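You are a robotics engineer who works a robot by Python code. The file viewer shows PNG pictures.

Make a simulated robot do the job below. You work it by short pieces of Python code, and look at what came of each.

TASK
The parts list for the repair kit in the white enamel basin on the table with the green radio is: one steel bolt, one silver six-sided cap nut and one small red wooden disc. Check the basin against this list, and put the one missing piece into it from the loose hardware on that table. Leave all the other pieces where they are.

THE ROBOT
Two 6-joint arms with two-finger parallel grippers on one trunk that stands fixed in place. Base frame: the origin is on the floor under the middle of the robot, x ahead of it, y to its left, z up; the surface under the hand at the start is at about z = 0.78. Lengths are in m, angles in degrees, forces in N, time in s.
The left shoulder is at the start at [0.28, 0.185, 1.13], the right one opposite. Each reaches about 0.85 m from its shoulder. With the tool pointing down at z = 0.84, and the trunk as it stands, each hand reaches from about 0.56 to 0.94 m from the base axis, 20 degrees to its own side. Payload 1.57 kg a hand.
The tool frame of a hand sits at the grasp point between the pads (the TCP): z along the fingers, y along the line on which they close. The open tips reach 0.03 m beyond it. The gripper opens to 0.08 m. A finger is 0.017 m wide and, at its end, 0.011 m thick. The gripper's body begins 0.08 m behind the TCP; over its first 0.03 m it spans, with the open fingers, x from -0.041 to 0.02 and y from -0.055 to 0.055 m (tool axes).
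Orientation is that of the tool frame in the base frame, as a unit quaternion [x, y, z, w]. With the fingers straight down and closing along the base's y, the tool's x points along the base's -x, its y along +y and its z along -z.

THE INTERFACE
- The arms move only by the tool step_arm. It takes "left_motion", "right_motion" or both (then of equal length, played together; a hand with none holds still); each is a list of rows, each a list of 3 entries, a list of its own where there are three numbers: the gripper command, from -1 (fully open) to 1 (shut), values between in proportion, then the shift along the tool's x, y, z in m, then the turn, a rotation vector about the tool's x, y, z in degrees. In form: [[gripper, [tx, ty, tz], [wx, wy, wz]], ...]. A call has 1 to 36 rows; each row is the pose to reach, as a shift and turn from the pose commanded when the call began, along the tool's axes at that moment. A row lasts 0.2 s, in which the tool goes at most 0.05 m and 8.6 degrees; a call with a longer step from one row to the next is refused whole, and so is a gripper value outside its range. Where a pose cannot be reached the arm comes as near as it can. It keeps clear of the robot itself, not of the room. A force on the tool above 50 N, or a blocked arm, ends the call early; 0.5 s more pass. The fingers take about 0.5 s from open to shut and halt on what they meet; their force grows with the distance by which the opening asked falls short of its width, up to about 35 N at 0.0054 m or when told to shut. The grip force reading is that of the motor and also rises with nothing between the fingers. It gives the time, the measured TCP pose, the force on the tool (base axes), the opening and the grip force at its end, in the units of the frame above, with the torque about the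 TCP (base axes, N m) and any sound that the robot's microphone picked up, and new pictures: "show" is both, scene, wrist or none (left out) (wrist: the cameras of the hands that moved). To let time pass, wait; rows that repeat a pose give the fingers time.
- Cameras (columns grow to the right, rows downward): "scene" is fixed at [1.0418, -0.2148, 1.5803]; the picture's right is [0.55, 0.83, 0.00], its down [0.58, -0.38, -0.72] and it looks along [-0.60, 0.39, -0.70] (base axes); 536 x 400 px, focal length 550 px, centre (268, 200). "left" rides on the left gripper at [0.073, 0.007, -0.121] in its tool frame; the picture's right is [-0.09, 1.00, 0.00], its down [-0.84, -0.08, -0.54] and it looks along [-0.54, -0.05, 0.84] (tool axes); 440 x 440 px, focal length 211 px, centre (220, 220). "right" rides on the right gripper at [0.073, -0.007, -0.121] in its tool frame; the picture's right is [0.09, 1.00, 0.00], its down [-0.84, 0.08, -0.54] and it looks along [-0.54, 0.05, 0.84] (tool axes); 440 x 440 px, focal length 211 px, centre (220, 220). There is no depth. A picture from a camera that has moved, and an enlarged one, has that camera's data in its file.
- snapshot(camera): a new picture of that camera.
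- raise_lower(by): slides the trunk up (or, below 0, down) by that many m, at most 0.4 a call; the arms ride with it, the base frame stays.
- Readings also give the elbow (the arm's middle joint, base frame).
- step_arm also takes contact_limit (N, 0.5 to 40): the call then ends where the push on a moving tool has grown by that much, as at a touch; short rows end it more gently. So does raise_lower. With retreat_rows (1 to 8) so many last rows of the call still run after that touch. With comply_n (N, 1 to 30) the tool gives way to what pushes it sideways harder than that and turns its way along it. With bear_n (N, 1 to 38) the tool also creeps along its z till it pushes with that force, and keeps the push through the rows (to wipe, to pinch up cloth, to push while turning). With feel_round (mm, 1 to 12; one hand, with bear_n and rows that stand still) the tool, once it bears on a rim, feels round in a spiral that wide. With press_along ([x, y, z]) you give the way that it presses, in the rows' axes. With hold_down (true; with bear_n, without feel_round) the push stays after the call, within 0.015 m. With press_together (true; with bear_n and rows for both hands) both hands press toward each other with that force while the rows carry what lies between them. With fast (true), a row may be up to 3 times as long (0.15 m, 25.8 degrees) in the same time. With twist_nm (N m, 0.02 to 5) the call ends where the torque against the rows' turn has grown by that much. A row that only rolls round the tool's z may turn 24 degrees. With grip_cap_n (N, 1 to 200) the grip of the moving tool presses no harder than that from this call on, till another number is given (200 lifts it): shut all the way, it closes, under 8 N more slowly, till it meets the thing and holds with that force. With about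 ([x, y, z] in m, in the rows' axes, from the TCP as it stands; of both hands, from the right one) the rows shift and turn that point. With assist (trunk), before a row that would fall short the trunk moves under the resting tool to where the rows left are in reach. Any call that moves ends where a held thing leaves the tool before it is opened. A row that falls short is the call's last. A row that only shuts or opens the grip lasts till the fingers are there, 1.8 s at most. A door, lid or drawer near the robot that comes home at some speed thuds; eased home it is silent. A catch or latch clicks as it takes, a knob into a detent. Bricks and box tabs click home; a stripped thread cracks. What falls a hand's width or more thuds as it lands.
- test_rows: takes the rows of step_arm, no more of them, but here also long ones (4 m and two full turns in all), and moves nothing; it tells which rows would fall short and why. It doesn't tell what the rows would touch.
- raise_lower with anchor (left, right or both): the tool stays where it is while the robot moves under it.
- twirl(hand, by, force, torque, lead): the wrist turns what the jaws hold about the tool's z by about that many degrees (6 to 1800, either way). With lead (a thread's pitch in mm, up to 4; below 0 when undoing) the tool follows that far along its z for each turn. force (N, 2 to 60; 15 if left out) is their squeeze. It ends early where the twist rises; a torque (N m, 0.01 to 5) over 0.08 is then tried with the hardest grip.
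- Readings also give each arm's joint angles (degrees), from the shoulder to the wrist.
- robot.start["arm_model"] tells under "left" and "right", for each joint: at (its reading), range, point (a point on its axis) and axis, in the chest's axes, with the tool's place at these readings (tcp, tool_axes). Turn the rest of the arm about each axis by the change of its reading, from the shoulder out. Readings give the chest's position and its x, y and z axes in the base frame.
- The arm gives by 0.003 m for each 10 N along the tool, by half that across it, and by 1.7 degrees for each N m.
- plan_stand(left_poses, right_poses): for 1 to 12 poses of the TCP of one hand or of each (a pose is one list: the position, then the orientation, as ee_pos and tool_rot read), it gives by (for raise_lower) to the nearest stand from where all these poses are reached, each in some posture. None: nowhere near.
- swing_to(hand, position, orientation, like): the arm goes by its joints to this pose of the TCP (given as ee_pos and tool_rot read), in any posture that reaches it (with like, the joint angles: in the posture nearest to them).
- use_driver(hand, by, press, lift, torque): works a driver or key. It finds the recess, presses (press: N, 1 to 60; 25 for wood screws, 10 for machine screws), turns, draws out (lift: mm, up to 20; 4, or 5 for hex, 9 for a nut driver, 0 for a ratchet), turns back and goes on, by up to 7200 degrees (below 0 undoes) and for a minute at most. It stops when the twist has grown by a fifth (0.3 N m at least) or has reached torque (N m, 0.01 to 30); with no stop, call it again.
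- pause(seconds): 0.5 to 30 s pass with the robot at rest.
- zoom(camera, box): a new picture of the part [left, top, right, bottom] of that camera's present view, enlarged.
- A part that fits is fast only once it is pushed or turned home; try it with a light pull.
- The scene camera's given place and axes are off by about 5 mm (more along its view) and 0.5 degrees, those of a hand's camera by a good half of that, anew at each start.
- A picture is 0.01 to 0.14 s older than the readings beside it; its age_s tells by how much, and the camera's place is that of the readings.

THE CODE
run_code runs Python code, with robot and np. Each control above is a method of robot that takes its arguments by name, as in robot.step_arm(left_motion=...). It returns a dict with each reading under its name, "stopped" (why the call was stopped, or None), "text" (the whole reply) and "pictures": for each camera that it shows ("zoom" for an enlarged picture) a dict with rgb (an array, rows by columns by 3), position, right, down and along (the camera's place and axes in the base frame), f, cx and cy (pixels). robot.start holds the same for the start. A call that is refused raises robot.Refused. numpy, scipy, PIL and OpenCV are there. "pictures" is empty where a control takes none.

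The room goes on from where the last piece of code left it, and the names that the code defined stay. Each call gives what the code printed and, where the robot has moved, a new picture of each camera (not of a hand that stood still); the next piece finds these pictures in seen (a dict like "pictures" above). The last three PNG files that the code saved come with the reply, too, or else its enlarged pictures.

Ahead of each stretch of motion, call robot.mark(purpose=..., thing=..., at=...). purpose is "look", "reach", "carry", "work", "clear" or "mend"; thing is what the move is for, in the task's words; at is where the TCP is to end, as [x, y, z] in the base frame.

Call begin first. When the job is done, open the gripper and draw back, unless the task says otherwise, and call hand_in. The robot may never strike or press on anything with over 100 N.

Request:
begin()

```text
The code runs in /workdir/runs/start0.
time_s: 0.0
left_ee_pos: [0.4986, 0.3495, 1.0923]
left_tool_rot: [0.0, 1.0, 0.0, 0.0]
left_contact_force: [0.0, -0.6, 0.2]
left_ft_torque: [-0.02, -0.01, -0.03]
left_opening: 0.08
left_finger_force: 0.0
left_joint angles: [36.9, -3.2, 0.0, 129.2, 0.0, 54.0, -36.9]
left_elbow: [0.2933, 0.1966, 1.4595]
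right_ee_pos: [0.6061, -0.0509, 1.1081]
right_tool_rot: [0.0, 1.0, -0.001, 0.001]
right_contact_force: [0.2, 0.1, -0.1]
right_ft_torque: [-0.01, 0.01, -0.03]
right_opening: 0.08
right_finger_force: 0.1
right_joint angles: [-22.4, 8.6, 0.0, 111.9, 0.0, 59.6, 22.3]
right_elbow: [0.3551, -0.1538, 1.4508]
trunk travel left (down, up): [-0.725, 0.265]
chest position: [0.2806, -0.0002, 1.1304]
chest axes: [[1.0, 0.0002, -0.0001], [-0.0002, 1.0, 0.0], [0.0001, 0.0, 1.0]]
at 0 s; pictures: scene, right, left
```

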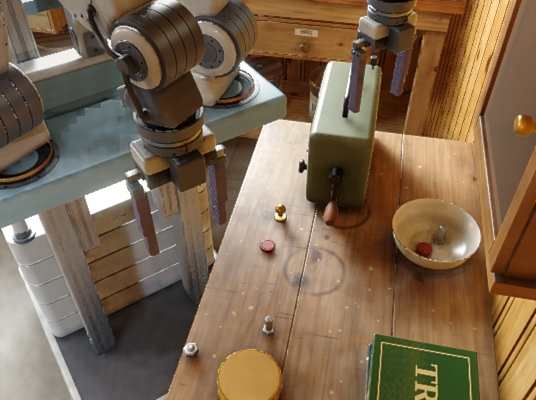

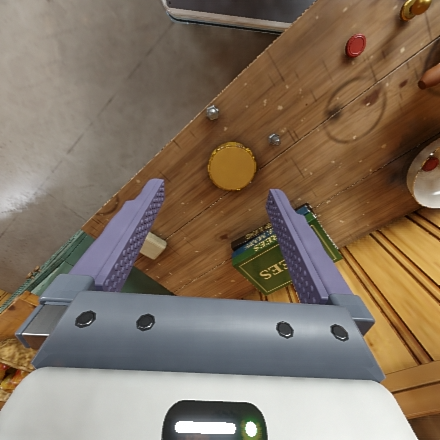

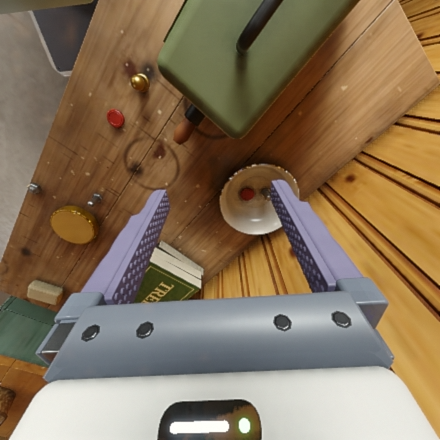

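```python
from PIL import Image
import numpy as np
print(robot.start.keys())
for k,v in robot.start['pictures'].items():
    print(k, {a:b for a,b in v.items() if a!='rgb'})
def z(cam, box, name):
    r = robot.zoom(camera=cam, box=box)
    p = r['pictures']['zoom']
    Image.fromarray(p['rgb']).save(name)
    print(name, p['rgb'].shape, {a:b for a,b in p.items() if a!='rgb'})
    return p
z1=z('scene',[386,185,486,285],'z_basin.png')
z2=z('scene',[170,295,290,375],'z_hw.png')
z3=z('scene',[240,190,320,270],'z_hw2.png')
```

```text
dict_keys(['stopped', 'text', 'time_s', 'left_ee_pos', 'left_tool_rot', 'left_contact_force', 'left_ft_torque', 'left_opening', 'left_finger_force', 'left_joint angles', 'left_elbow', 'right_ee_pos', 'right_tool_rot', 'right_contact_force', 'right_ft_torque', 'right_opening', 'right_finger_force', 'right_joint angles', 'right_elbow', 'trunk travel left (down, up)', 'chest position', 'chest axes', 'pictures', 'arm_model'])
scene {'position': array([ 1.0418, -0.2148,  1.5803]), 'right': array([0.551 , 0.8345, 0.    ]), 'down': array([ 0.5825, -0.3846, -0.7161]), 'along': array([-0.5976,  0.3946, -0.698 ]), 'f': 549.5, 'cx': 268.0, 'cy': 200.0, 'age_s': 0.035}
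right {'position': array([ 0.5347, -0.0555,  1.2278]), 'right': array([-0.0918,  0.9958,  0.0012]), 'down': array([0.837 , 0.0765, 0.5418]), 'along': array([ 0.5395,  0.0507, -0.8405]), 'f': 210.9, 'cx': 220.0, 'cy': 220.0, 'age_s': 0.021}
left {'position': array([0.426 , 0.3558, 1.2153]), 'right': array([ 9.230e-02,  9.958e-01, -3.000e-04]), 'down': array([ 0.8371, -0.0774,  0.5416]), 'along': array([ 0.5392, -0.0502, -0.8407]), 'f': 210.9, 'cx': 220.0, 'cy': 220.0, 'age_s': 0.029}
z_basin.png (400, 536, 3) {'position': array([ 1.0418, -0.2148,  1.5803]), 'right': array([0.551 , 0.8345, 0.    ]), 'down': array([ 0.5825, -0.3846, -0.7161]), 'along': array([-0.5976,  0.3946, -0.698 ]), 'f': 2198.0, 'cx': -404.0, 'cy': 60.0, 'age_s': 0.035}
z_hw.png (400, 536, 3) {'position': array([ 1.0418, -0.2148,  1.5803]), 'right': array([0.551 , 0.8345, 0.    ]), 'down': array([ 0.5825, -0.3846, -0.7161]), 'along': array([-0.5976,  0.3946, -0.698 ]), 'f': 2454.4, 'cx': 437.7, 'cy': -403.0, 'age_s': 0.035}
z_hw2.png (400, 536, 3) {'position': array([ 1.0418, -0.2148,  1.5803]), 'right': array([0.551 , 0.8345, 0.    ]), 'down': array([ 0.5825, -0.3846, -0.7161]), 'along': array([-0.5976,  0.3946, -0.698 ]), 'f': 2747.5, 'cx': 208.0, 'cy': 50.0, 'age_s': 0.035}
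at 0 s; pictures: z_basin.png, z_hw.png, z_hw2.png
```

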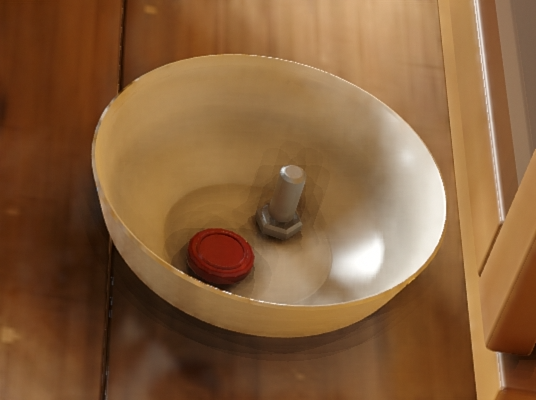

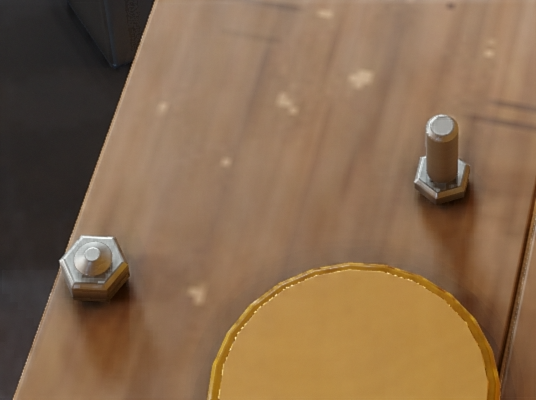

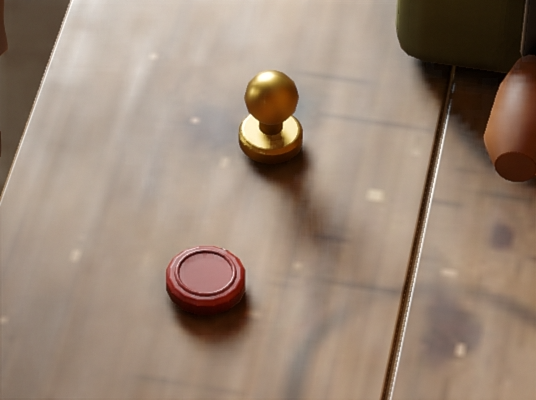

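```python
z4=z('left',[215,155,305,245],'z_basin_l.png')
z5=z('right',[178,78,252,152],'z_nut_r.png')
z6=z('left',[0,152,74,226],'z_nut_l.png')
```

```text
z_basin_l.png (440, 440, 3) {'position': array([0.426 , 0.3558, 1.2153]), 'right': array([ 9.230e-02,  9.958e-01, -3.000e-04]), 'down': array([ 0.8371, -0.0774,  0.5416]), 'along': array([ 0.5392, -0.0502, -0.8407]), 'f': 1030.9, 'cx': 24.4, 'cy': 317.8, 'age_s': 0.029}
z_nut_r.png (440, 440, 3) {'position': array([ 0.5347, -0.0555,  1.2278]), 'right': array([-0.0918,  0.9958,  0.0012]), 'down': array([0.837 , 0.0765, 0.5418]), 'along': array([ 0.5395,  0.0507, -0.8405]), 'f': 1253.7, 'cx': 249.7, 'cy': 844.3, 'age_s': 0.021}
z_nut_l.png (440, 440, 3) {'position': array([0.426 , 0.3558, 1.2153]), 'right': array([ 9.230e-02,  9.958e-01, -3.000e-04]), 'down': array([ 0.8371, -0.0774,  0.5416]), 'along': array([ 0.5392, -0.0502, -0.8407]), 'f': 1253.7, 'cx': 1308.1, 'cy': 404.3, 'age_s': 0.029}
at 0 s; pictures: z_basin_l.png, z_nut_r.png, z_nut_l.png
```

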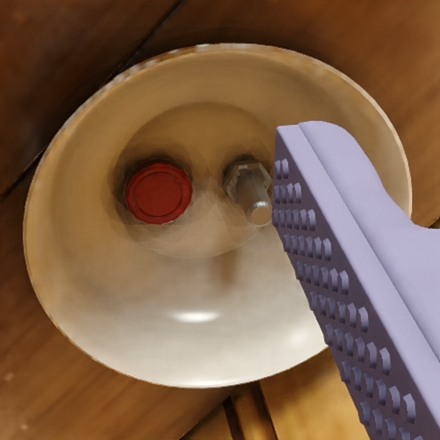

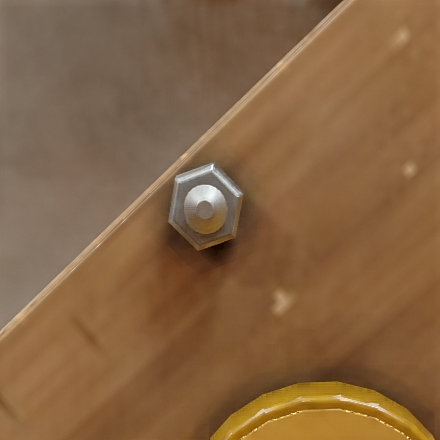

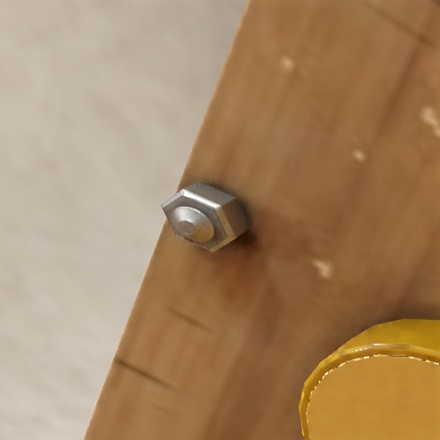

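```python
def ray(p,u,v):
    d = p['along']+p['right']*(u-p['cx'])/p['f']+p['down']*(v-p['cy'])/p['f']
    return np.array(p['position']), d/np.linalg.norm(d)
def tri(*obs):
    A=np.zeros((3,3));b=np.zeros(3)
    rs=[ray(*o) for o in obs]
    for o,d in rs:
        M=np.eye(3)-np.outer(d,d);A+=M;b+=M@o
    x=np.linalg.solve(A,b)
    return x.round(4),[round(float(np.linalg.norm(np.cross(x-o,d))),4) for o,d in rs]
def onz(p,u,v,zz):
    o,d=ray(p,u,v);return (o+d*(zz-o[2])/d[2]).round(4)
def proj(p,x):
    d=np.array(x)-p['position'];w=d@p['along']
    return np.array([p['cx']+p['f']*(d@p['right'])/w,p['cy']+p['f']*(d@p['down'])/w])
print('nut top',tri((z2,92,254),(z5,205,209),(z6,188,228)))
print('nut top rl',tri((z5,205,209),(z6,188,228)))
print('nut top sr',tri((z2,92,254),(z5,205,209)))
print('spot',tri((z2,197,294),(z5,281,301),(z6,323,268)))
print('spot2',tri((z2,226,162),(z5,409,170),(z6,359,155)))
print('spot3',tri((z2,163,107),(z5,401,38),(z6,288,65)))
print('disc in basin',tri((z1,220,250),(z4,158,193)))
print('bolt top in basin',tri((z1,292,173),(z4,260,213)))
S=robot.start['pictures']
print('disc',tri((z3,206,271),(S['left'],115,118),(S['right'],356,45)))
print('tin top',tri((S['scene'],249,376),(S['left'],72,225),(S['right'],232,167)))
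z7=z('right',[366,130,440,220],'z_basin_r.png')
z8=z('right',[120,90,340,310],'z_r_wide.png')
z9=z('scene',[290,40,536,300],'z_s_wide.png')
print(robot.start['arm_model'])
```

```text
nut top (array([ 0.5816, -0.064 ,  0.798 ]), [0.004, 0.0013, 0.0029])
nut top rl (array([ 0.5798, -0.0646,  0.8004]), [0.0004, 0.0004])
nut top sr (array([ 0.5816, -0.0627,  0.7929]), [0.0021, 0.0021])
spot (array([ 0.6081, -0.0373,  0.7828]), [0.0042, 0.0013, 0.0031])
spot2 (array([ 0.566 , -0.0011,  0.7827]), [0.0042, 0.0011, 0.0032])
spot3 (array([ 0.5317, -0.009 ,  0.7831]), [0.004, 0.0012, 0.0029])
disc in basin (array([0.6369, 0.3995, 0.7954]), [0.0035, 0.0035])
bolt top in basin (array([0.6361, 0.4396, 0.8236]), [0.0033, 0.0033])
disc (array([0.4621, 0.1614, 0.7887]), [0.0048, 0.0029, 0.0023])
tin top (array([ 0.6764, -0.0156,  0.8014]), [0.0061, 0.005, 0.0014])
z_basin_r.png (440, 440, 3) {'position': array([ 0.5347, -0.0555,  1.2278]), 'right': array([-0.0918,  0.9958,  0.0012]), 'down': array([0.837 , 0.0765, 0.5418]), 'along': array([ 0.5395,  0.0507, -0.8405]), 'f': 1030.9, 'cx': -635.6, 'cy': 440.0, 'age_s': 0.021}
z_r_wide.png (440, 440, 3) {'position': array([ 0.5347, -0.0555,  1.2278]), 'right': array([-0.0918,  0.9958,  0.0012]), 'down': array([0.837 , 0.0765, 0.5418]), 'along': array([ 0.5395,  0.0507, -0.8405]), 'f': 421.7, 'cx': 200.0, 'cy': 260.0, 'age_s': 0.021}
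z_s_wide.png (400, 536, 3) {'position': array([ 1.0418, -0.2148,  1.5803]), 'right': array([0.551 , 0.8345, 0.    ]), 'down': array([ 0.5825, -0.3846, -0.7161]), 'along': array([-0.5976,  0.3946, -0.698 ]), 'f': 845.4, 'cx': 123.7, 'cy': 246.2, 'age_s': 0.035}
{'left': {'at': [36.91, -3.16, 0.0, 129.21, -0.01, 53.95, -36.9], 'range': [[-112.0, 112.0], [-18.0, 155.0], [0.0, 0.0], [2.0, 147.0], [-164.0, 164.0], [-115.0, 115.0], [-172.0, 172.0]], 'point': [[-0.0001, 0.185, -0.0999], [-0.0001, 0.185, 0.0001], [-0.0044, 0.1817, 0.0986], [0.0137, 0.1954, 0.3302], [0.0907, 0.2532, 0.304], [0.2188, 0.3494, 0.1874], [0.2188, 0.3494, 0.1174]], 'axis': [[-0.0001, 0.0, 1.0], [-0.6006, 0.7996, 0.0], [0.0, 0.0, 0.0], [-0.6006, 0.7996, 0.0], [-0.6465, -0.4856, 0.5884], [-0.6005, 0.7996, 0.0001], [0.0, -0.0001, 1.0]], 'slides': [False, False, False, False, False, False, False], 'tcp': [0.2188, 0.3494, -0.0376], 'tool_axes': [[-1.0, -0.0001, 0.0], [-0.0001, 1.0, 0.0001], [0.0, 0.0001, -1.0]]}, 'right': {'at': [-22.35, 8.56, 0.0, 111.89, -0.01, 59.55, 22.34], 'range': [[-112.0, 112.0], [-18.0, 155.0], [0.0, 0.0], [2.0, 147.0], [-164.0, 164.0], [-115.0, 115.0], [-172.0, 172.0]], 'point': [[-0.0001, -0.185, -0.0999], [-0.0001, -0.185, 0.0001], [0.0135, -0.1795, 0.0976], [0.0776, -0.1531, 0.3198], [0.1686, -0.1157, 0.3031], [0.3266, -0.0507, 0.2027], [0.3266, -0.0507, 0.1327]], 'axis': [[0.0001, 0.0, -1.0], [-0.3803, 0.9248, 0.0], [0.0, 0.0, 0.0], [-0.3803, 0.9248, 0.0], [0.7974, 0.3279, -0.5067], [-0.3804, 0.9248, -0.0001], [0.0002, 0.0, -1.0]], 'slides': [False, False, False, False, False, False, False], 'tcp': [0.3266, -0.0507, -0.0223], 'tool_axes': [[-1.0, -0.0003, -0.0002], [-0.0003, 1.0, 0.0], [0.0002, 0.0, -1.0]]}}
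at 0 s; pictures: z_basin_r.png, z_r_wide.png, z_s_wide.png
```

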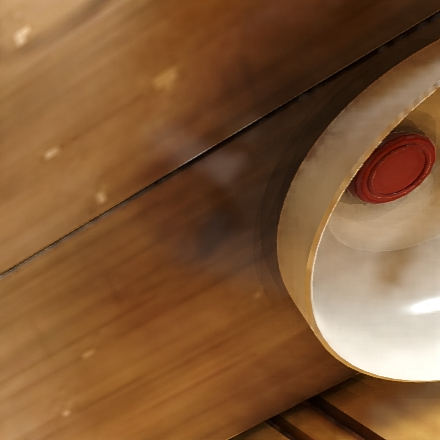

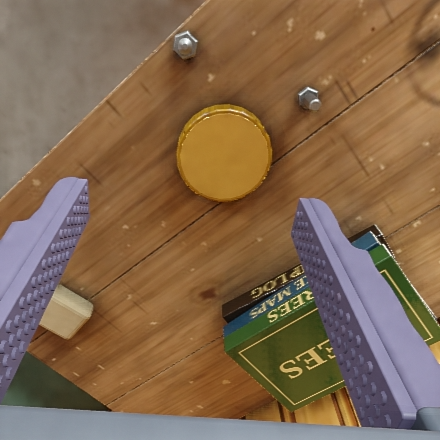

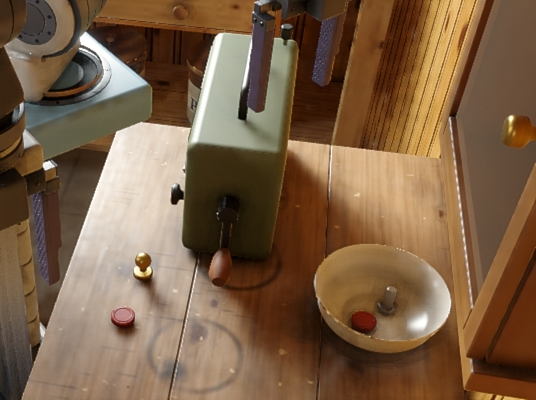

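```python
L=S['left'];R=S['right'];C=S['scene']
print('far edge L',[onz(L,*q,0.78) for q in [(440,85),(302,201),(205,279)]])
print('far edge R',[onz(R,*q,0.78) for q in [(420,210),(345,246)]])
print('far edge S',[onz(C,*q,0.78) for q in [(473,142),(496,350)]])
print('near edge S',[onz(C,*q,0.78) for q in [(262,125),(168,398)]])
for h in (1.0,1.1,1.2,1.3,1.4):
    print('cab',h,onz(C,481,118,h),onz(C,492,283,h),'knob',onz(C,523,125,h))
# rim
rimS=[(93,150),(110,100),(170,63),(240,54),(320,70),(400,118),(445,200),(425,265),(370,297),(300,305),(220,290),(140,245),(100,190)]
rimL=[(24,245),(45,160),(110,82),(220,43),(320,68),(390,135),(411,200),(300,360),(200,387),(100,360),(45,310)]
def circ(P):
    P=np.array(P)[:,:2];A=np.c_[2*P,np.ones(len(P))];s=np.linalg.lstsq(A,(P**2).sum(1),rcond=None)[0]
    r=np.sqrt(s[2]+s[0]**2+s[1]**2);return s[:2].round(4),round(r,4),round(np.std(np.linalg.norm(P-s[:2],axis=1)),4)
for h in (0.82,0.83,0.84,0.85,0.86):
    print(h,circ([onz(z1,*q,h) for q in rimS]),circ([onz(z4,*q,h) for q in rimL]))
# hexagon
hexR=[(213,162),(243,195),(235,237),(198,250),(167,220),(175,176)]
for h in (0.79,0.795):
    H=np.array([onz(z5,*q,h) for q in hexR]);c=H.mean(0);print(c,np.linalg.norm(H-c,axis=1),np.degrees(np.arctan2(H[:,1]-c[1],H[:,0]-c[0])))
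print('radio handle end',tri((C,345,115),(L,241,48)))
print('crank tip',tri((C,329,221),(L,179,138),(R,422,85)))
zz=z('right',[330,300,440,440],'a.png')
zz=z('left',[330,200,440,440],'b.png')
zz=z('scene',[420,0,536,330],'c.png')
```

```text
far edge L [array([0.4625, 0.7363, 0.78  ]), array([0.6705, 0.5241, 0.78  ]), array([0.9103, 0.2657, 0.78  ])]
far edge R [array([0.7484, 0.4577, 0.78  ]), array([0.8755, 0.3212, 0.78  ])]
far edge S [array([0.4587, 0.7451, 0.78  ]), array([0.8537, 0.3548, 0.78  ])]
near edge S [array([0.131 , 0.3691, 0.78  ]), array([ 0.6333, -0.1276,  0.78  ])]
cab 1.0 [0.5795 0.5464 1.    ] [0.8366 0.2723 1.    ] knob [0.6344 0.5918 1.    ]
cab 1.1 [0.6592 0.4153 1.1   ] [0.872  0.1884 1.1   ] knob [0.7046 0.4528 1.1   ]
cab 1.2 [0.7388 0.2841 1.2   ] [0.9074 0.1044 1.2   ] knob [0.7748 0.3138 1.2   ]
cab 1.3 [0.8185 0.1529 1.3   ] [0.9427 0.0205 1.3   ] knob [0.845  0.1748 1.3   ]
cab 1.4 [0.8982 0.0217 1.4   ] [ 0.9781 -0.0635  1.4   ] knob [0.9152 0.0358 1.4   ]
0.82 (array([0.6284, 0.4366]), np.float64(0.0808), np.float64(0.0005)) (array([0.6436, 0.418 ]), np.float64(0.0824), np.float64(0.0009))
0.83 (array([0.6339, 0.428 ]), np.float64(0.0798), np.float64(0.0005)) (array([0.6381, 0.4164]), np.float64(0.0803), np.float64(0.0009))
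0.84 (array([0.6393, 0.4195]), np.float64(0.0787), np.float64(0.0005)) (array([0.6326, 0.4149]), np.float64(0.0782), np.float64(0.0009))
0.85 (array([0.6448, 0.4109]), np.float64(0.0776), np.float64(0.0005)) (array([0.627 , 0.4133]), np.float64(0.0761), np.float64(0.0008))
0.86 (array([0.6502, 0.4023]), np.float64(0.0766), np.float64(0.0005)) (array([0.6216, 0.4117]), np.float64(0.0741), np.float64(0.0008))
[ 0.58073333 -0.06473333  0.79      ] [0.01272605 0.01226277 0.01256671 0.01254135 0.01260287 0.01261503] [ 173.07974352  111.19405648   52.97812452   -6.25610642  -67.77647797
 -127.80859228]
[ 0.5802     -0.06463333  0.795     ] [0.01258191 0.01215749 0.01244673 0.01237569 0.0124851  0.01237529] [ 173.45865362  111.21796958   52.94597086   -6.34019175  -67.88612283
 -127.88851915]
radio handle end (array([0.402 , 0.3796, 0.9668]), [0.0029, 0.0029])
crank tip (array([0.5029, 0.2768, 0.819 ]), [0.0037, 0.0035, 0.0035])
a.png (440, 440, 3) {'position': array([ 0.5347, -0.0555,  1.2278]), 'right': array([-0.0918,  0.9958,  0.0012]), 'down': array([0.837 , 0.0765, 0.5418]), 'along': array([ 0.5395,  0.0507, -0.8405]), 'f': 662.7, 'cx': -251.4, 'cy': -251.4, 'age_s': 0.021}
b.png (440, 440, 3) {'position': array([0.426 , 0.3558, 1.2153]), 'right': array([ 9.230e-02,  9.958e-01, -3.000e-04]), 'down': array([ 0.8371, -0.0774,  0.5416]), 'along': array([ 0.5392, -0.0502, -0.8407]), 'f': 386.6, 'cx': 36.7, 'cy': 36.7, 'age_s': 0.029}
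c.png (400, 536, 3) {'position': array([ 1.0418, -0.2148,  1.5803]), 'right': array([0.551 , 0.8345, 0.    ]), 'down': array([ 0.5825, -0.3846, -0.7161]), 'along': array([-0.5976,  0.3946, -0.698 ]), 'f': 666.1, 'cx': 211.2, 'cy': 242.4, 'age_s': 0.035}
at 0 s; pictures: a.png, b.png, c.png
```

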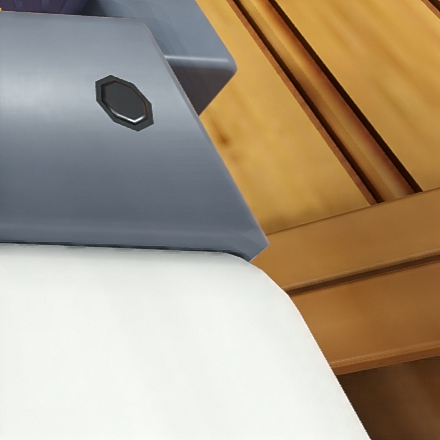

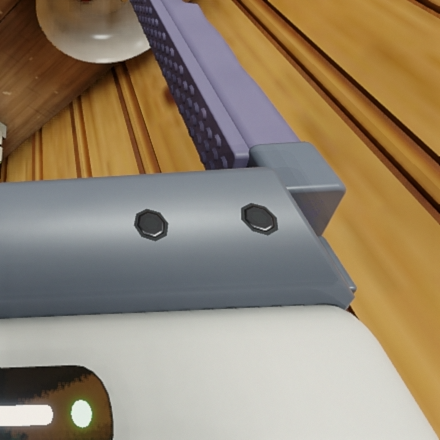

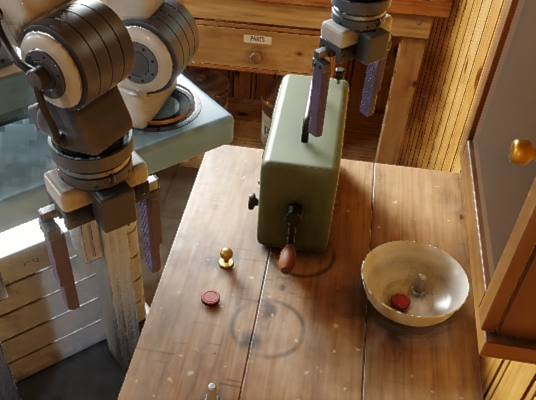

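```python
za=z('right',[330,300,440,440],'a.png')
n=np.array([1,1,0])/np.sqrt(2); t=np.array([1,-1,0])/np.sqrt(2)
def onwall(p,u,v,s):
    o,d=ray(p,u,v); k=(s/np.sqrt(2)-o@n)/(d@n); return (o+k*d).round(3)
for s in (1.0,1.05,1.1,1.15,1.2,1.25):
    print(s,'R back',onwall(za,268,235,s),onwall(za,440,188,s),'R mid',onwall(za,292,296,s),'R front',onwall(za,335,374,s),onwall(za,440,354,s))
    print('   S',onwall(C,481,118,s),onwall(C,492,283,s),onwall(C,490,293,s),onwall(C,534,298,s),'knob',onwall(C,523,125,s))
zb=z('scene',[440,180,536,320],'b.png')
zc=z('scene',[430,20,536,180],'c.png')
```

```text
a.png (440, 440, 3) {'position': array([ 0.5347, -0.0555,  1.2278]), 'right': array([-0.0918,  0.9958,  0.0012]), 'down': array([0.837 , 0.0765, 0.5418]), 'along': array([ 0.5395,  0.0507, -0.8405]), 'f': 662.7, 'cx': -251.4, 'cy': -251.4, 'age_s': 0.021}
1.0 R back [0.821 0.179 1.111] [0.778 0.222 1.111] R mid [0.823 0.177 1.13 ] R front [0.823 0.177 1.152] [0.8   0.2   1.152]
   S [0.774 0.226 1.244] [0.916 0.084 1.224] [0.919 0.081 1.217] [0.964 0.036 1.296] knob [0.865 0.135 1.329]
1.05 R back [0.848 0.202 1.1  ] [0.801 0.249 1.1  ] R mid [0.851 0.199 1.121] R front [0.851 0.199 1.145] [0.826 0.224 1.145]
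   S [0.697 0.353 1.147] [0.88  0.17  1.121] [0.884 0.166 1.112] [0.941 0.109 1.214] knob [0.814 0.236 1.256]
1.1 R back [0.876 0.224 1.088] [0.825 0.275 1.088] R mid [0.879 0.221 1.111] R front [0.879 0.221 1.137] [0.852 0.248 1.138]
   S [0.62 0.48 1.05] [0.843 0.257 1.018] [0.848 0.252 1.007] [0.919 0.181 1.132] knob [0.763 0.337 1.183]
1.15 R back [0.903 0.247 1.077] [0.848 0.302 1.077] R mid [0.906 0.244 1.102] R front [0.906 0.244 1.13 ] [0.877 0.273 1.13 ]
   S [0.542 0.608 0.953] [0.807 0.343 0.915] [0.813 0.337 0.902] [0.896 0.254 1.05 ] knob [0.712 0.438 1.111]
1.2 R back [0.931 0.269 1.066] [0.871 0.329 1.066] R mid [0.934 0.266 1.092] R front [0.934 0.266 1.123] [0.903 0.297 1.123]
   S [0.465 0.735 0.856] [0.77  0.43  0.813] [0.778 0.422 0.797] [0.873 0.327 0.968] knob [0.661 0.539 1.038]
1.25 R back [0.958 0.292 1.055] [0.895 0.355 1.055] R mid [0.962 0.288 1.083] R front [0.962 0.288 1.115] [0.928 0.322 1.116]
   S [0.388 0.862 0.759] [0.734 0.516 0.71 ] [0.742 0.508 0.692] [0.851 0.399 0.886] knob [0.61  0.64  0.965]
b.png (400, 536, 3) {'position': array([ 1.0418, -0.2148,  1.5803]), 'right': array([0.551 , 0.8345, 0.    ]), 'down': array([ 0.5825, -0.3846, -0.7161]), 'along': array([-0.5976,  0.3946, -0.698 ]), 'f': 1570.0, 'cx': -229.7, 'cy': 57.1, 'age_s': 0.035}
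c.png (400, 536, 3) {'position': array([ 1.0418, -0.2148,  1.5803]), 'right': array([0.551 , 0.8345, 0.    ]), 'down': array([ 0.5825, -0.3846, -0.7161]), 'along': array([-0.5976,  0.3946, -0.698 ]), 'f': 1373.7, 'cx': -134.0, 'cy': 450.0, 'age_s': 0.035}
at 0 s; pictures: a.png, b.png, c.png
```

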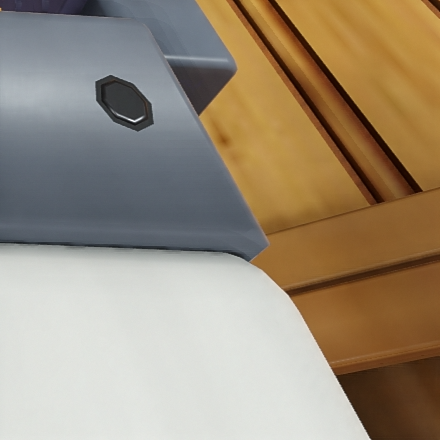

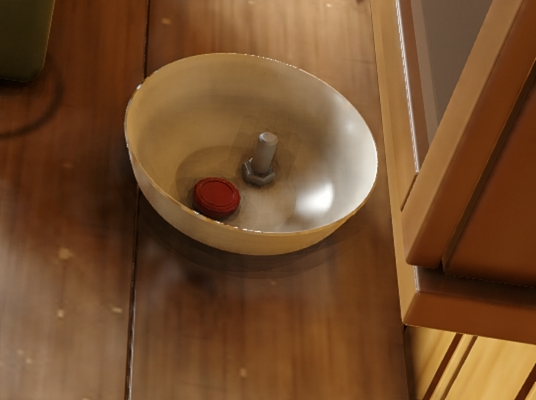

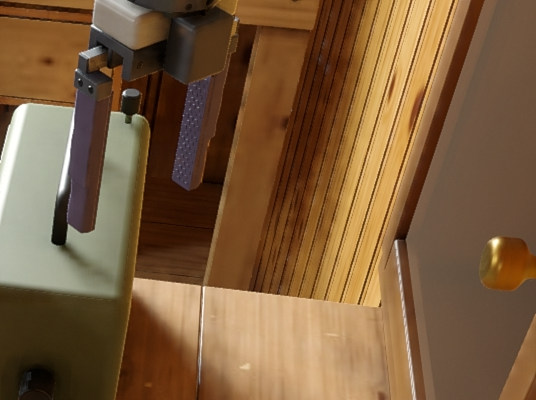

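```python
from scipy.spatial.transform import Rotation as Rot, Slerp
print('radio top corner far', tri((C,370,140),(L,238,134)), 'near', tri((C,311,134),(L,163,62)))
for h in (0.92,0.94): print(h,onz(L,238,139,h),onz(L,158,62,h),onz(L,360,0,h))
print('radio base',onz(C,366,207,0.78),onz(C,307,201,0.78))
print('floor L',circ([onz(z4,*q,0.784) for q in [(205,102),(150,118),(255,115),(122,170),(200,258),(250,243),(150,243)]]))
print('disc L',onz(z4,158,193,0.793),'bolt L',onz(z4,247,182,0.79))
print('disc S',onz(z1,220,250,0.793),'bolt S',onz(z1,279,219,0.79))
print('tin',circ([onz(z8,*q,0.805) for q in [(178,155),(225,110),(271,155),(225,201)]]))
def ori(close_deg, lean_deg):
    # closing axis (tool y) at this base bearing; fingers lean forward by lean_deg
    R0=Rot.from_quat([0,1,0,0])
    return Rot.from_euler('z',close_deg-90,degrees=True)*Rot.from_euler('y',-lean_deg,degrees=True)*R0
Rg=ori(83,12); print(Rg.as_matrix().round(3))
def rows(p0,R0,pts,Rs,gs):
    out=[]
    for p,Rr,g in zip(pts,Rs,gs):
        out.append([float(g),[float(a) for a in R0.inv().apply(np.array(p)-p0)],[float(a) for a in (R0.inv()*Rr).as_rotvec(degrees=True)]])
    return out
def ease(n): 
    s=np.arange(1,n+1)/n; return 0.5*s+0.5*(0.5-0.5*np.cos(np.pi*s))
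def bez(P,s):
    P=[np.array(p,float) for p in P]
    while len(P)>1: P=[(1-s)*a+s*b for a,b in zip(P[:-1],P[1:])]
    return P[0]
def path(P,n):
    ss=np.linspace(0,1,400);Q=np.array([bez(P,s) for s in ss]);d=np.r_[0,np.cumsum(np.linalg.norm(np.diff(Q,axis=0),axis=1))]
    return np.array([[np.interp(e*d[-1],d,Q[:,i]) for i in range(3)] for e in ease(n)])
def gval(w): return 1-2*w/0.08
nut=np.array([0.580,-0.0645,0.78])
zt=Rg.apply([0,0,1])
grasp=nut+np.array([0,0,0.004])-0.03*zt
hover=grasp-0.06*zt
print(grasp,hover)
pL=np.array(robot.start['left_ee_pos']);RL=Rot.from_quat(robot.start['left_tool_rot'])
pR=np.array(robot.start['right_ee_pos']);RR=Rot.from_quat(robot.start['right_tool_rot'])
N=16
PL=path([pL,[0.53,0.15,1.06],hover-0.10*zt+[0,0.02,0],hover],N)
sl=Slerp([0,1],Rot.concatenate([RL,Rg]))
rowsL=rows(pL,RL,PL,[sl(e) for e in ease(N)],[-1+(gval(0.048)+1)*e for e in ease(N)])
parkR=np.array([0.57,-0.29,1.108])
PR=list(path([pR,parkR],8))+[parkR]*(N-8)
rowsR=rows(pR,RR,PR,[RR]*N,[-1]*N)
print(np.c_[PL,np.array(PR)].round(3), np.linalg.norm(np.diff(np.vstack([pL,PL]),axis=0),axis=1).max())
print(robot.test_rows(left_motion=rowsL,right_motion=rowsR)['text'])
Rp=ori(90,12)
place=np.array([0.611,0.417,0.789])-0.03*Rp.apply([0,0,1])
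print(robot.plan_stand(left_poses=[list(grasp)+list(Rg.as_quat()),list(place)+list(Rp.as_quat())])['text'])
```

```text
radio top corner far (array([0.4786, 0.3752, 0.958 ]), [0.0042, 0.0042]) near (array([0.4031, 0.3018, 0.9551]), [0.0008, 0.0008])
0.92 [0.4895 0.374  0.92  ] [0.3987 0.2883 0.92  ] [0.3687 0.5011 0.92  ]
0.94 [0.4852 0.3727 0.94  ] [0.4006 0.2929 0.94  ] [0.3726 0.4912 0.94  ]
radio base [0.4851 0.3947 0.78  ] [0.4039 0.3038 0.78  ]
floor L (array([0.6368, 0.4187]), np.float64(0.0393), np.float64(0.001))
disc L [0.6356 0.3969 0.793 ] bolt L [0.6353 0.4374 0.79  ]
disc S [0.6369 0.405  0.793 ] bolt S [0.6368 0.4451 0.79  ]
tin (array([ 0.6793, -0.0164]), np.float64(0.0481), np.float64(0.0001))
[[-0.971  0.122  0.206]
 [ 0.119  0.993 -0.025]
 [-0.208  0.    -0.978]]
[ 0.57380914 -0.06373986  0.81334443] [ 0.56142742 -0.06221957  0.87203328]
[[ 0.501  0.332  1.089  0.603 -0.07   1.108]
 [ 0.504  0.311  1.085  0.599 -0.098  1.108]
 [ 0.508  0.285  1.08   0.594 -0.133  1.108]
 [ 0.512  0.255  1.073  0.588 -0.17   1.108]
 [ 0.516  0.223  1.064  0.582 -0.208  1.108]
 [ 0.521  0.188  1.053  0.577 -0.243  1.108]
 [ 0.525  0.153  1.04   0.573 -0.271  1.108]
 [ 0.529  0.116  1.025  0.57  -0.29   1.108]
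 [ 0.534  0.081  1.009  0.57  -0.29   1.108]
 [ 0.538  0.048  0.99   0.57  -0.29   1.108]
 [ 0.542  0.017  0.971  0.57  -0.29   1.108]
 [ 0.546 -0.009  0.95   0.57  -0.29   1.108]
 [ 0.55  -0.031  0.929  0.57  -0.29   1.108]
 [ 0.554 -0.047  0.908  0.57  -0.29   1.108]
 [ 0.558 -0.057  0.888  0.57  -0.29   1.108]
 [ 0.561 -0.062  0.872  0.57  -0.29   1.108]] 0.039210138844678284
every row is in reach
by: 0.2
at 0 s; pictures: scene
```

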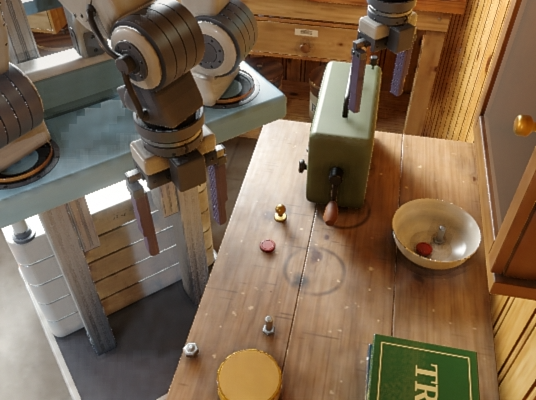

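```python
for lean in (0,5,12):
    Rg=ori(83,lean); zt=Rg.apply([0,0,1])
    grasp=nut+np.array([0,0,0.004])-0.03*zt
    place=np.array([0.611,0.419,0.789])-0.03*zt
    pts=[grasp-0.06*zt,grasp,grasp+[0,0,0.1],np.array([0.59,0.2,0.92]),place+[0,0,0.09],place]
    rl=rows(pL,RL,pts,[Rg]*6,[-1]*6)
    rr=rows(pR,RR,[parkR]*6,[RR]*6,[-1]*6)
    print(lean,robot.test_rows(left_motion=rl,right_motion=rr)['text'])
    print(robot.plan_stand(left_poses=[list(grasp)+list(Rg.as_quat())])['text'],robot.plan_stand(left_poses=[list(place)+list(Rg.as_quat())])['text'])
```

```text
0 every row is in reach
by: 0.2 by: 0.0
5 every row is in reach
by: 0.2 by: 0.0
12 left hand would fall short: row 1 (row 1: joint 3 at its end (1 is at the shoulder); short by 0.282 m and 9.0 degrees; another posture of the arm reaches the last pose; with assist the robot looks for a place from which the rows are in reach)
by: 0.2 by: 0.0
at 0 s; pictures: scene
```

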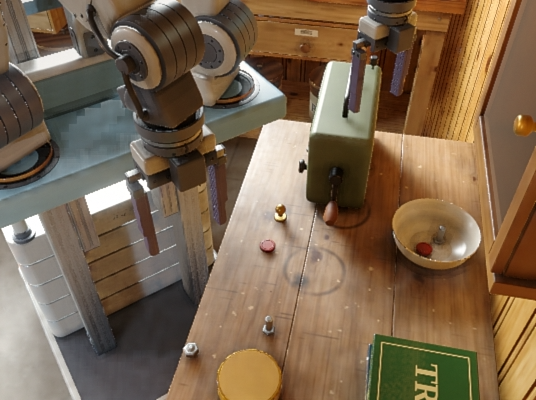

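```python
Rg=ori(83,5); zt=Rg.apply([0,0,1])
grasp=nut+np.array([0,0,0.004])-0.03*zt
hover=grasp-0.055*zt
N=16
PL=path([pL,[0.54,0.15,1.06],hover-0.10*zt+[0,0.01,0],hover],N)
sl=Slerp([0,1],Rot.concatenate([RL,Rg]))
rowsL=rows(pL,RL,PL,[sl(min(e,1)) for e in ease(N)],[-1+(gval(0.048)+1)*e for e in ease(N)])
PR=list(path([pR,parkR],8))+[parkR]*(N-8)
rowsR=rows(pR,RR,PR,[RR]*N,[-1]*N)
tt=robot.test_rows(left_motion=rowsL,right_motion=rowsR)['text'];print(tt)
if 'every row is in reach' in tt:
    robot.mark(purpose='reach',thing='silver six-sided cap nut',at=[float(a) for a in grasp])
    r=robot.step_arm(left_motion=rowsL,right_motion=rowsR,show='both')
    print(r['text'])
```

```text
every row is in reach
time_s: 3.8
left_ee_pos: [0.5739, -0.0651, 0.8702]
left_tool_rot: [0.058, 0.997, 0.0, 0.041]
left_contact_force: [0.1, -0.4, 0.0]
left_ft_torque: [0.01, 0.01, 0.0]
left_opening: 0.0478
left_finger_force: 0.1
left_joint angles: [-42.0, 40.4, 0.0, 120.4, -10.6, 15.6, 45.4]
left_elbow: [0.4583, 0.022, 1.3557]
right_ee_pos: [0.5713, -0.2893, 1.1046]
right_tool_rot: [0.0, 1.0, -0.001, 0.001]
right_contact_force: [-0.3, -1.0, 0.6]
right_ft_torque: [0.0, 0.0, 0.03]
right_opening: 0.08
right_finger_force: 0.1
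right_joint angles: [19.7, 1.5, 0.0, 121.1, 0.0, 57.5, -19.7]
right_elbow: [0.3228, -0.1997, 1.4586]
left joints allow a turn about the tool's z of: [220.0, -130.0]
right joints allow a turn about the tool's z of: [190.0, -150.0]
trunk travel left (down, up): [-0.725, 0.265]
chest position: [0.2806, -0.0003, 1.1304]
chest axes: [[1.0, 0.0, -0.0001], [0.0, 1.0, 0.0], [0.0001, 0.0, 1.0]]
at 4 s; pictures: scene, right, left
```

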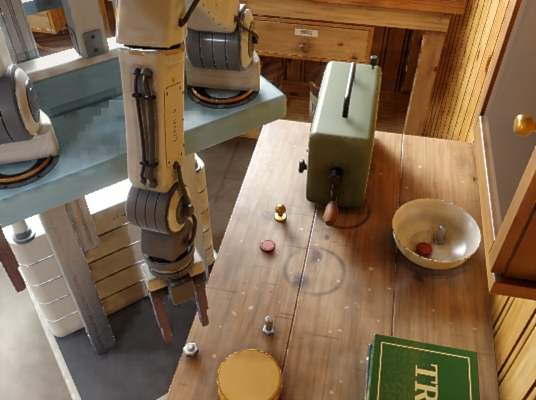

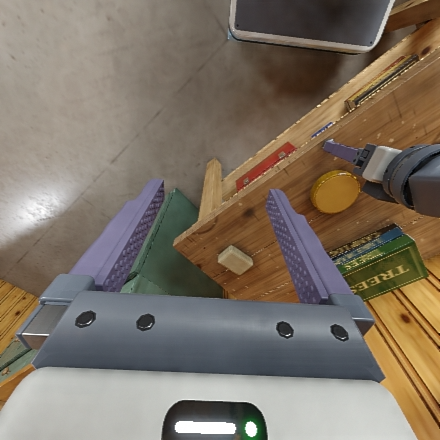

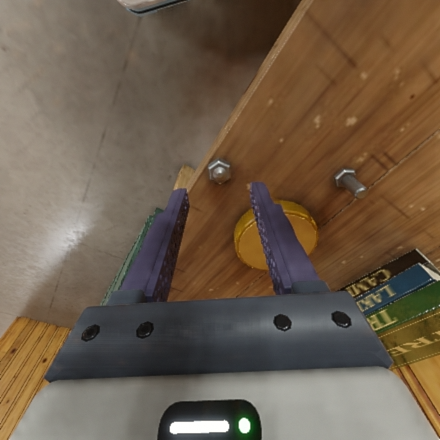

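```python
h1=z('left',[170,140,280,250],'h1.png')
h2=z('right',[300,115,400,215],'h2.png')
h3=z('scene',[130,270,250,380],'h3.png')
for p in (h1,h2,h3): print(proj(p,[0.580,-0.0645,0.80]),proj(p,[0.580,-0.0645,0.78]))
print(onz(seen['left'],219,172,0.80))
```

```text
h1.png (440, 440, 3) {'position': array([ 0.4921, -0.0478,  0.984 ]), 'right': array([0.2086, 0.9779, 0.0093]), 'down': array([ 0.7736, -0.1709,  0.6103]), 'along': array([ 0.5985, -0.1201, -0.7921]), 'f': 843.4, 'cx': 200.0, 'cy': 320.0, 'age_s': 0.034}
h2.png (440, 440, 3) {'position': array([ 0.4975, -0.2957,  1.226 ]), 'right': array([-9.130e-02,  9.958e-01, -2.000e-04]), 'down': array([0.8364, 0.0768, 0.5427]), 'along': array([ 0.5405,  0.0494, -0.8399]), 'f': 927.8, 'cx': -352.0, 'cy': 462.0, 'age_s': 0.025}
h3.png (400, 536, 3) {'position': array([ 1.0418, -0.2148,  1.5803]), 'right': array([0.551 , 0.8345, 0.    ]), 'down': array([ 0.5825, -0.3846, -0.7161]), 'along': array([-0.5976,  0.3946, -0.698 ]), 'f': 1998.2, 'cx': 551.6, 'cy': -254.5, 'age_s': 0.04}
[201.23676922 145.55441853] [200.42056439 110.72141127]
[147.49757392 138.17229748] [128.02080988 127.41846985]
[258.59849919 272.26990254] [263.17434568 296.05865217]
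[ 0.5754 -0.0648  0.8   ]
at 4 s; pictures: h1.png, h2.png, h3.png
```

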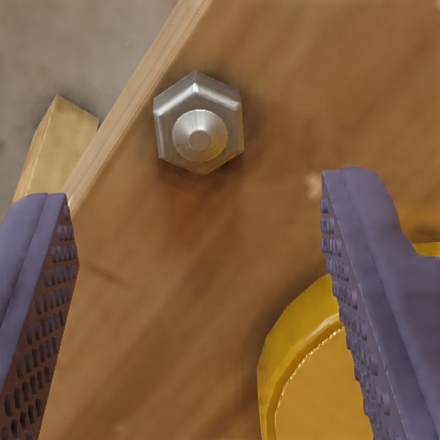

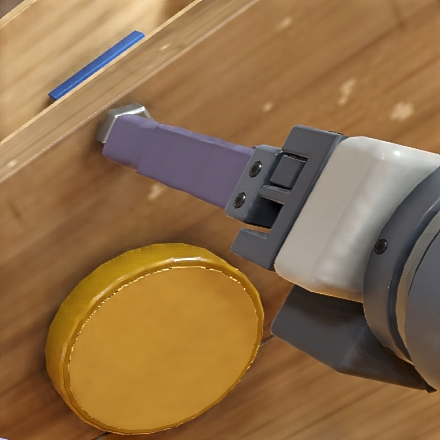

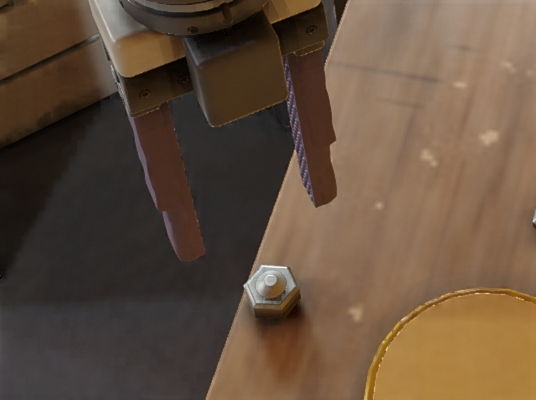

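```python
print('nut',tri((h1,199,140),(z5,205,209),(z6,188,228)),tri((h1,199,140),(z6,188,228)),tri((h1,199,140),(z5,205,209)),tri((h1,199,140),(z2,92,254)))
print('spot',tri((h1,316,185),(z5,281,301),(z6,323,268)),tri((h1,316,185),(h2,267,107)),tri((h1,316,185),(z6,323,268)))
p=np.array(r['left_ee_pos']);Rc=Rot.from_quat(r['left_tool_rot'])
for x in (0.0085,0.005,0):
  for y in (-0.0239,0.0239):
    w=p+Rc.apply([x,y,0.03]);print(x,y,proj(h1,w).round(0),proj(h3,w).round(0))
hexL=[(195,83),(240,108),(243,151),(203,175),(159,156),(155,113)]
for h in (0.79,0.793):
    H=np.array([onz(h1,*q,h) for q in hexL]);c=H.mean(0);print(c,np.linalg.norm(H-c,axis=1),np.degrees(np.arctan2(H[:,1]-c[1],H[:,0]-c[0])))
print(onz(h1,195,70,0.78),onz(h1,153,97,0.78),onz(h1,239,91,0.78))
print(hover,p)
```

```text
nut (array([ 0.5795, -0.0648,  0.7998]), [0.0008, 0.0007, 0.0004]) (array([ 0.579 , -0.0648,  0.8001]), [0.0005, 0.0005]) (array([ 0.5806, -0.0649,  0.7956]), [0.0002, 0.0002]) (array([ 0.5821, -0.0631,  0.7937]), [0.0023, 0.0023])
spot (array([ 0.6059, -0.0384,  0.7847]), [0.0007, 0.0008, 0.0004]) (array([ 0.5603, -0.0453,  0.8513]), [0.0071, 0.0071]) (array([ 0.6054, -0.0385,  0.7848]), [0.0004, 0.0004])
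0.0085 -0.0239 [ 69. 192.] [184. 224.]
0.0085 0.0239 [317. 170.] [289. 181.]
0.005 -0.0239 [ 72. 208.] [186. 230.]
0.005 0.0239 [317. 187.] [292. 187.]
0 -0.0239 [ 76. 231.] [190. 239.]
0 0.0239 [317. 211.] [296. 195.]
[ 0.58105    -0.06511667  0.79      ] [0.01255453 0.01170339 0.01224402 0.01195531 0.0120572  0.0118767 ] [ 172.60138494  109.72517617   52.52175729   -7.61047822  -69.36052788
 -127.01462426]
[ 0.5797  -0.06485  0.793  ] [0.01241018 0.01152964 0.0120205  0.01180222 0.0119148  0.01168   ] [ 172.35959324  109.77082228   52.60577957   -7.54652262  -69.3595308
 -126.82084305]
[ 0.5692 -0.0636  0.78  ] [ 0.5739 -0.0755  0.78  ] [ 0.5769 -0.0539  0.78  ]
[ 0.57264698 -0.06359716  0.86867655] [ 0.5739 -0.0651  0.8702]
at 4 s; pictures: none, as the robot has not moved
```

```python
def cur(r): return np.array(r['left_ee_pos']),Rot.from_quat(r['left_tool_rot'])
p,Rc=cur(r)
Rg=ori(82.5,5); zt=Rg.apply([0,0,1])
grasp=np.array([0.5803,-0.0650,0.7865])-0.03*zt
N=5
P=path([p,grasp],N); sl=Slerp([0,1],Rot.concatenate([Rc,Rg]))
rw=rows(p,Rc,P,[sl(min(e,1)) for e in ease(N)],[gval(0.048)+(gval(0.038)-gval(0.048))*e for e in ease(N)])
robot.mark(purpose='reach',thing='silver six-sided cap nut',at=[float(a) for a in grasp])
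r=robot.step_arm(left_motion=rw,show='both')
print(grasp);print(r['text'])
g1=z('left',[175,150,265,240],'g1.png')
g2=z('scene',[150,300,230,380],'g2.png')
g3=z('right',[300,115,380,195],'g3.png')
```

```text
[ 0.5777077  -0.06465872  0.81638584]
time_s: 5.2
left_ee_pos: [0.5771, -0.0632, 0.8141]
left_tool_rot: [0.067, 0.997, -0.005, 0.046]
left_contact_force: [0.5, -0.3, -0.4]
left_ft_torque: [0.01, -0.01, -0.02]
left_opening: 0.0381
left_finger_force: 0.1
left_joint angles: [-41.6, 49.6, 0.0, 118.1, -19.6, 8.4, 53.1]
left_elbow: [0.4849, 0.0027, 1.3173]
right_ee_pos: [0.5713, -0.2892, 1.1046]
right_tool_rot: [0.0, 1.0, -0.001, 0.001]
right_contact_force: [0.1, 0.2, 0.4]
right_ft_torque: [0.01, 0.0, -0.01]
right_opening: 0.08
right_finger_force: 0.0
right_joint angles: [19.7, 1.5, 0.0, 121.1, 0.0, 57.5, -19.7]
right_elbow: [0.3228, -0.1997, 1.4586]
left joints allow a turn about the tool's z of: [230.0, -120.0]
trunk travel left (down, up): [-0.725, 0.265]
chest position: [0.2806, -0.0003, 1.1304]
chest axes: [[1.0, 0.0, -0.0001], [0.0, 1.0, 0.0], [0.0001, 0.0, 1.0]]
g1.png (440, 440, 3) {'position': array([ 0.4952, -0.0453,  0.929 ]), 'right': array([0.2249, 0.9744, 0.0081]), 'down': array([ 0.767 , -0.1821,  0.6153]), 'along': array([ 0.601 , -0.1321, -0.7883]), 'f': 1030.9, 'cx': 220.0, 'cy': 342.2, 'age_s': 0.022}
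g2.png (400, 536, 3) {'position': array([ 1.0418, -0.2148,  1.5803]), 'right': array([0.551 , 0.8345, 0.    ]), 'down': array([ 0.5825, -0.3846, -0.7161]), 'along': array([-0.5976,  0.3946, -0.698 ]), 'f': 2747.5, 'cx': 658.0, 'cy': -500.0, 'age_s': 0.028}
g3.png (440, 440, 3) {'position': array([ 0.4975, -0.2957,  1.226 ]), 'right': array([-9.130e-02,  9.958e-01, -1.000e-04]), 'down': array([0.8364, 0.0768, 0.5427]), 'along': array([ 0.5405,  0.0495, -0.8399]), 'f': 1159.7, 'cx': -440.0, 'cy': 577.5, 'age_s': 0.047}
at 5 s; pictures: scene, left, g1.png, g2.png, g3.png
```

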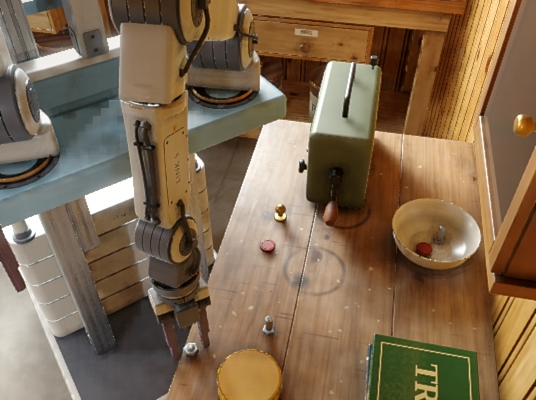

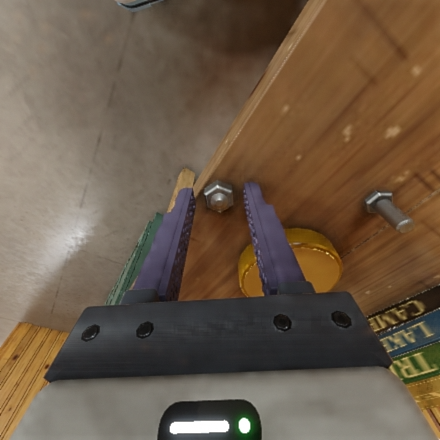

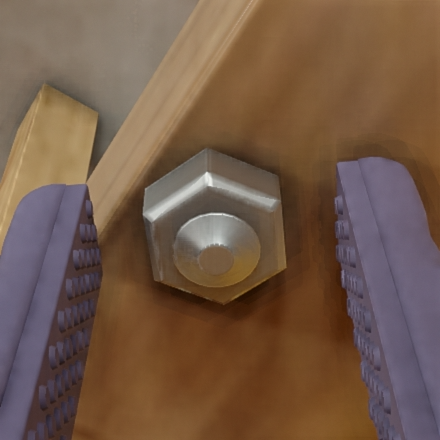

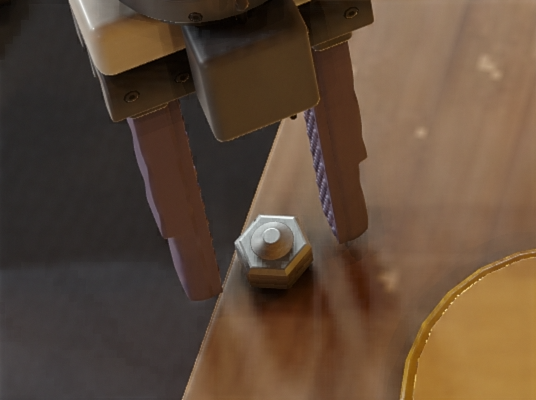

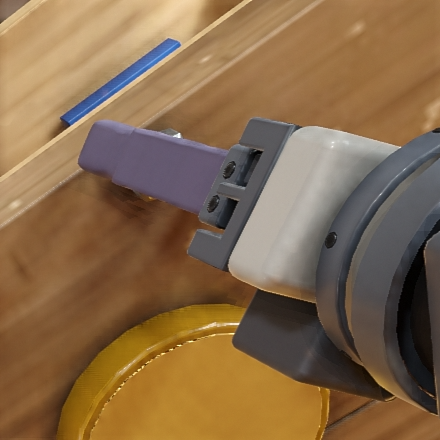

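```python
robot.mark(purpose='reach',thing='silver six-sided cap nut',at=[float(a) for a in r['left_ee_pos']])
r=robot.step_arm(left_motion=[[1,[0,0,0],[0,0,0]]],grip_cap_n=20,show='wrist')
print(r['text'])
g1=z('left',[175,150,265,240],'g1.png')
g2=z('scene',[150,300,230,380],'g2.png')
```

```text
time_s: 6.4
left_ee_pos: [0.5775, -0.0637, 0.8138]
left_tool_rot: [0.067, 0.997, -0.005, 0.046]
left_contact_force: [0.1, 0.3, 0.5]
left_mean force: [-0.18, 0.11, 0.41]
left_ft_torque: [-0.03, -0.03, -0.01]
left_opening: 0.0225
left_finger_force: 19.8
left_joint angles: [-41.6, 49.7, 0.0, 118.0, -19.5, 8.4, 53.0]
left_elbow: [0.4846, 0.0021, 1.3152]
right_ee_pos: [0.5713, -0.2893, 1.1046]
right_tool_rot: [0.0, 1.0, -0.001, 0.001]
right_contact_force: [0.0, 0.4, -0.3]
right_mean force: [-0.21, 0.16, 0.32]
right_ft_torque: [0.01, 0.01, -0.03]
right_opening: 0.08
right_finger_force: 0.0
right_joint angles: [19.7, 1.5, 0.0, 121.1, 0.0, 57.5, -19.7]
right_elbow: [0.3228, -0.1997, 1.4586]
left joints allow a turn about the tool's z of: [230.0, -120.0]
trunk travel left (down, up): [-0.725, 0.265]
chest position: [0.2806, -0.0004, 1.1304]
chest axes: [[1.0, 0.0, -0.0001], [0.0, 1.0, 0.0], [0.0001, 0.0, 1.0]]
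g1.png (440, 440, 3) {'position': array([ 0.4955, -0.0457,  0.9287]), 'right': array([0.225 , 0.9743, 0.008 ]), 'down': array([ 0.7669, -0.1821,  0.6154]), 'along': array([ 0.6011, -0.1323, -0.7882]), 'f': 1030.9, 'cx': 220.0, 'cy': 342.2, 'age_s': 0.019}
g2.png (400, 536, 3) {'position': array([ 1.0418, -0.2148,  1.5803]), 'right': array([0.551 , 0.8345, 0.    ]), 'down': array([ 0.5825, -0.3846, -0.7161]), 'along': array([-0.5976,  0.3946, -0.698 ]), 'f': 2747.5, 'cx': 658.0, 'cy': -500.0, 'age_s': 0.025}
at 6 s; pictures: scene, left, g1.png, g2.png
```

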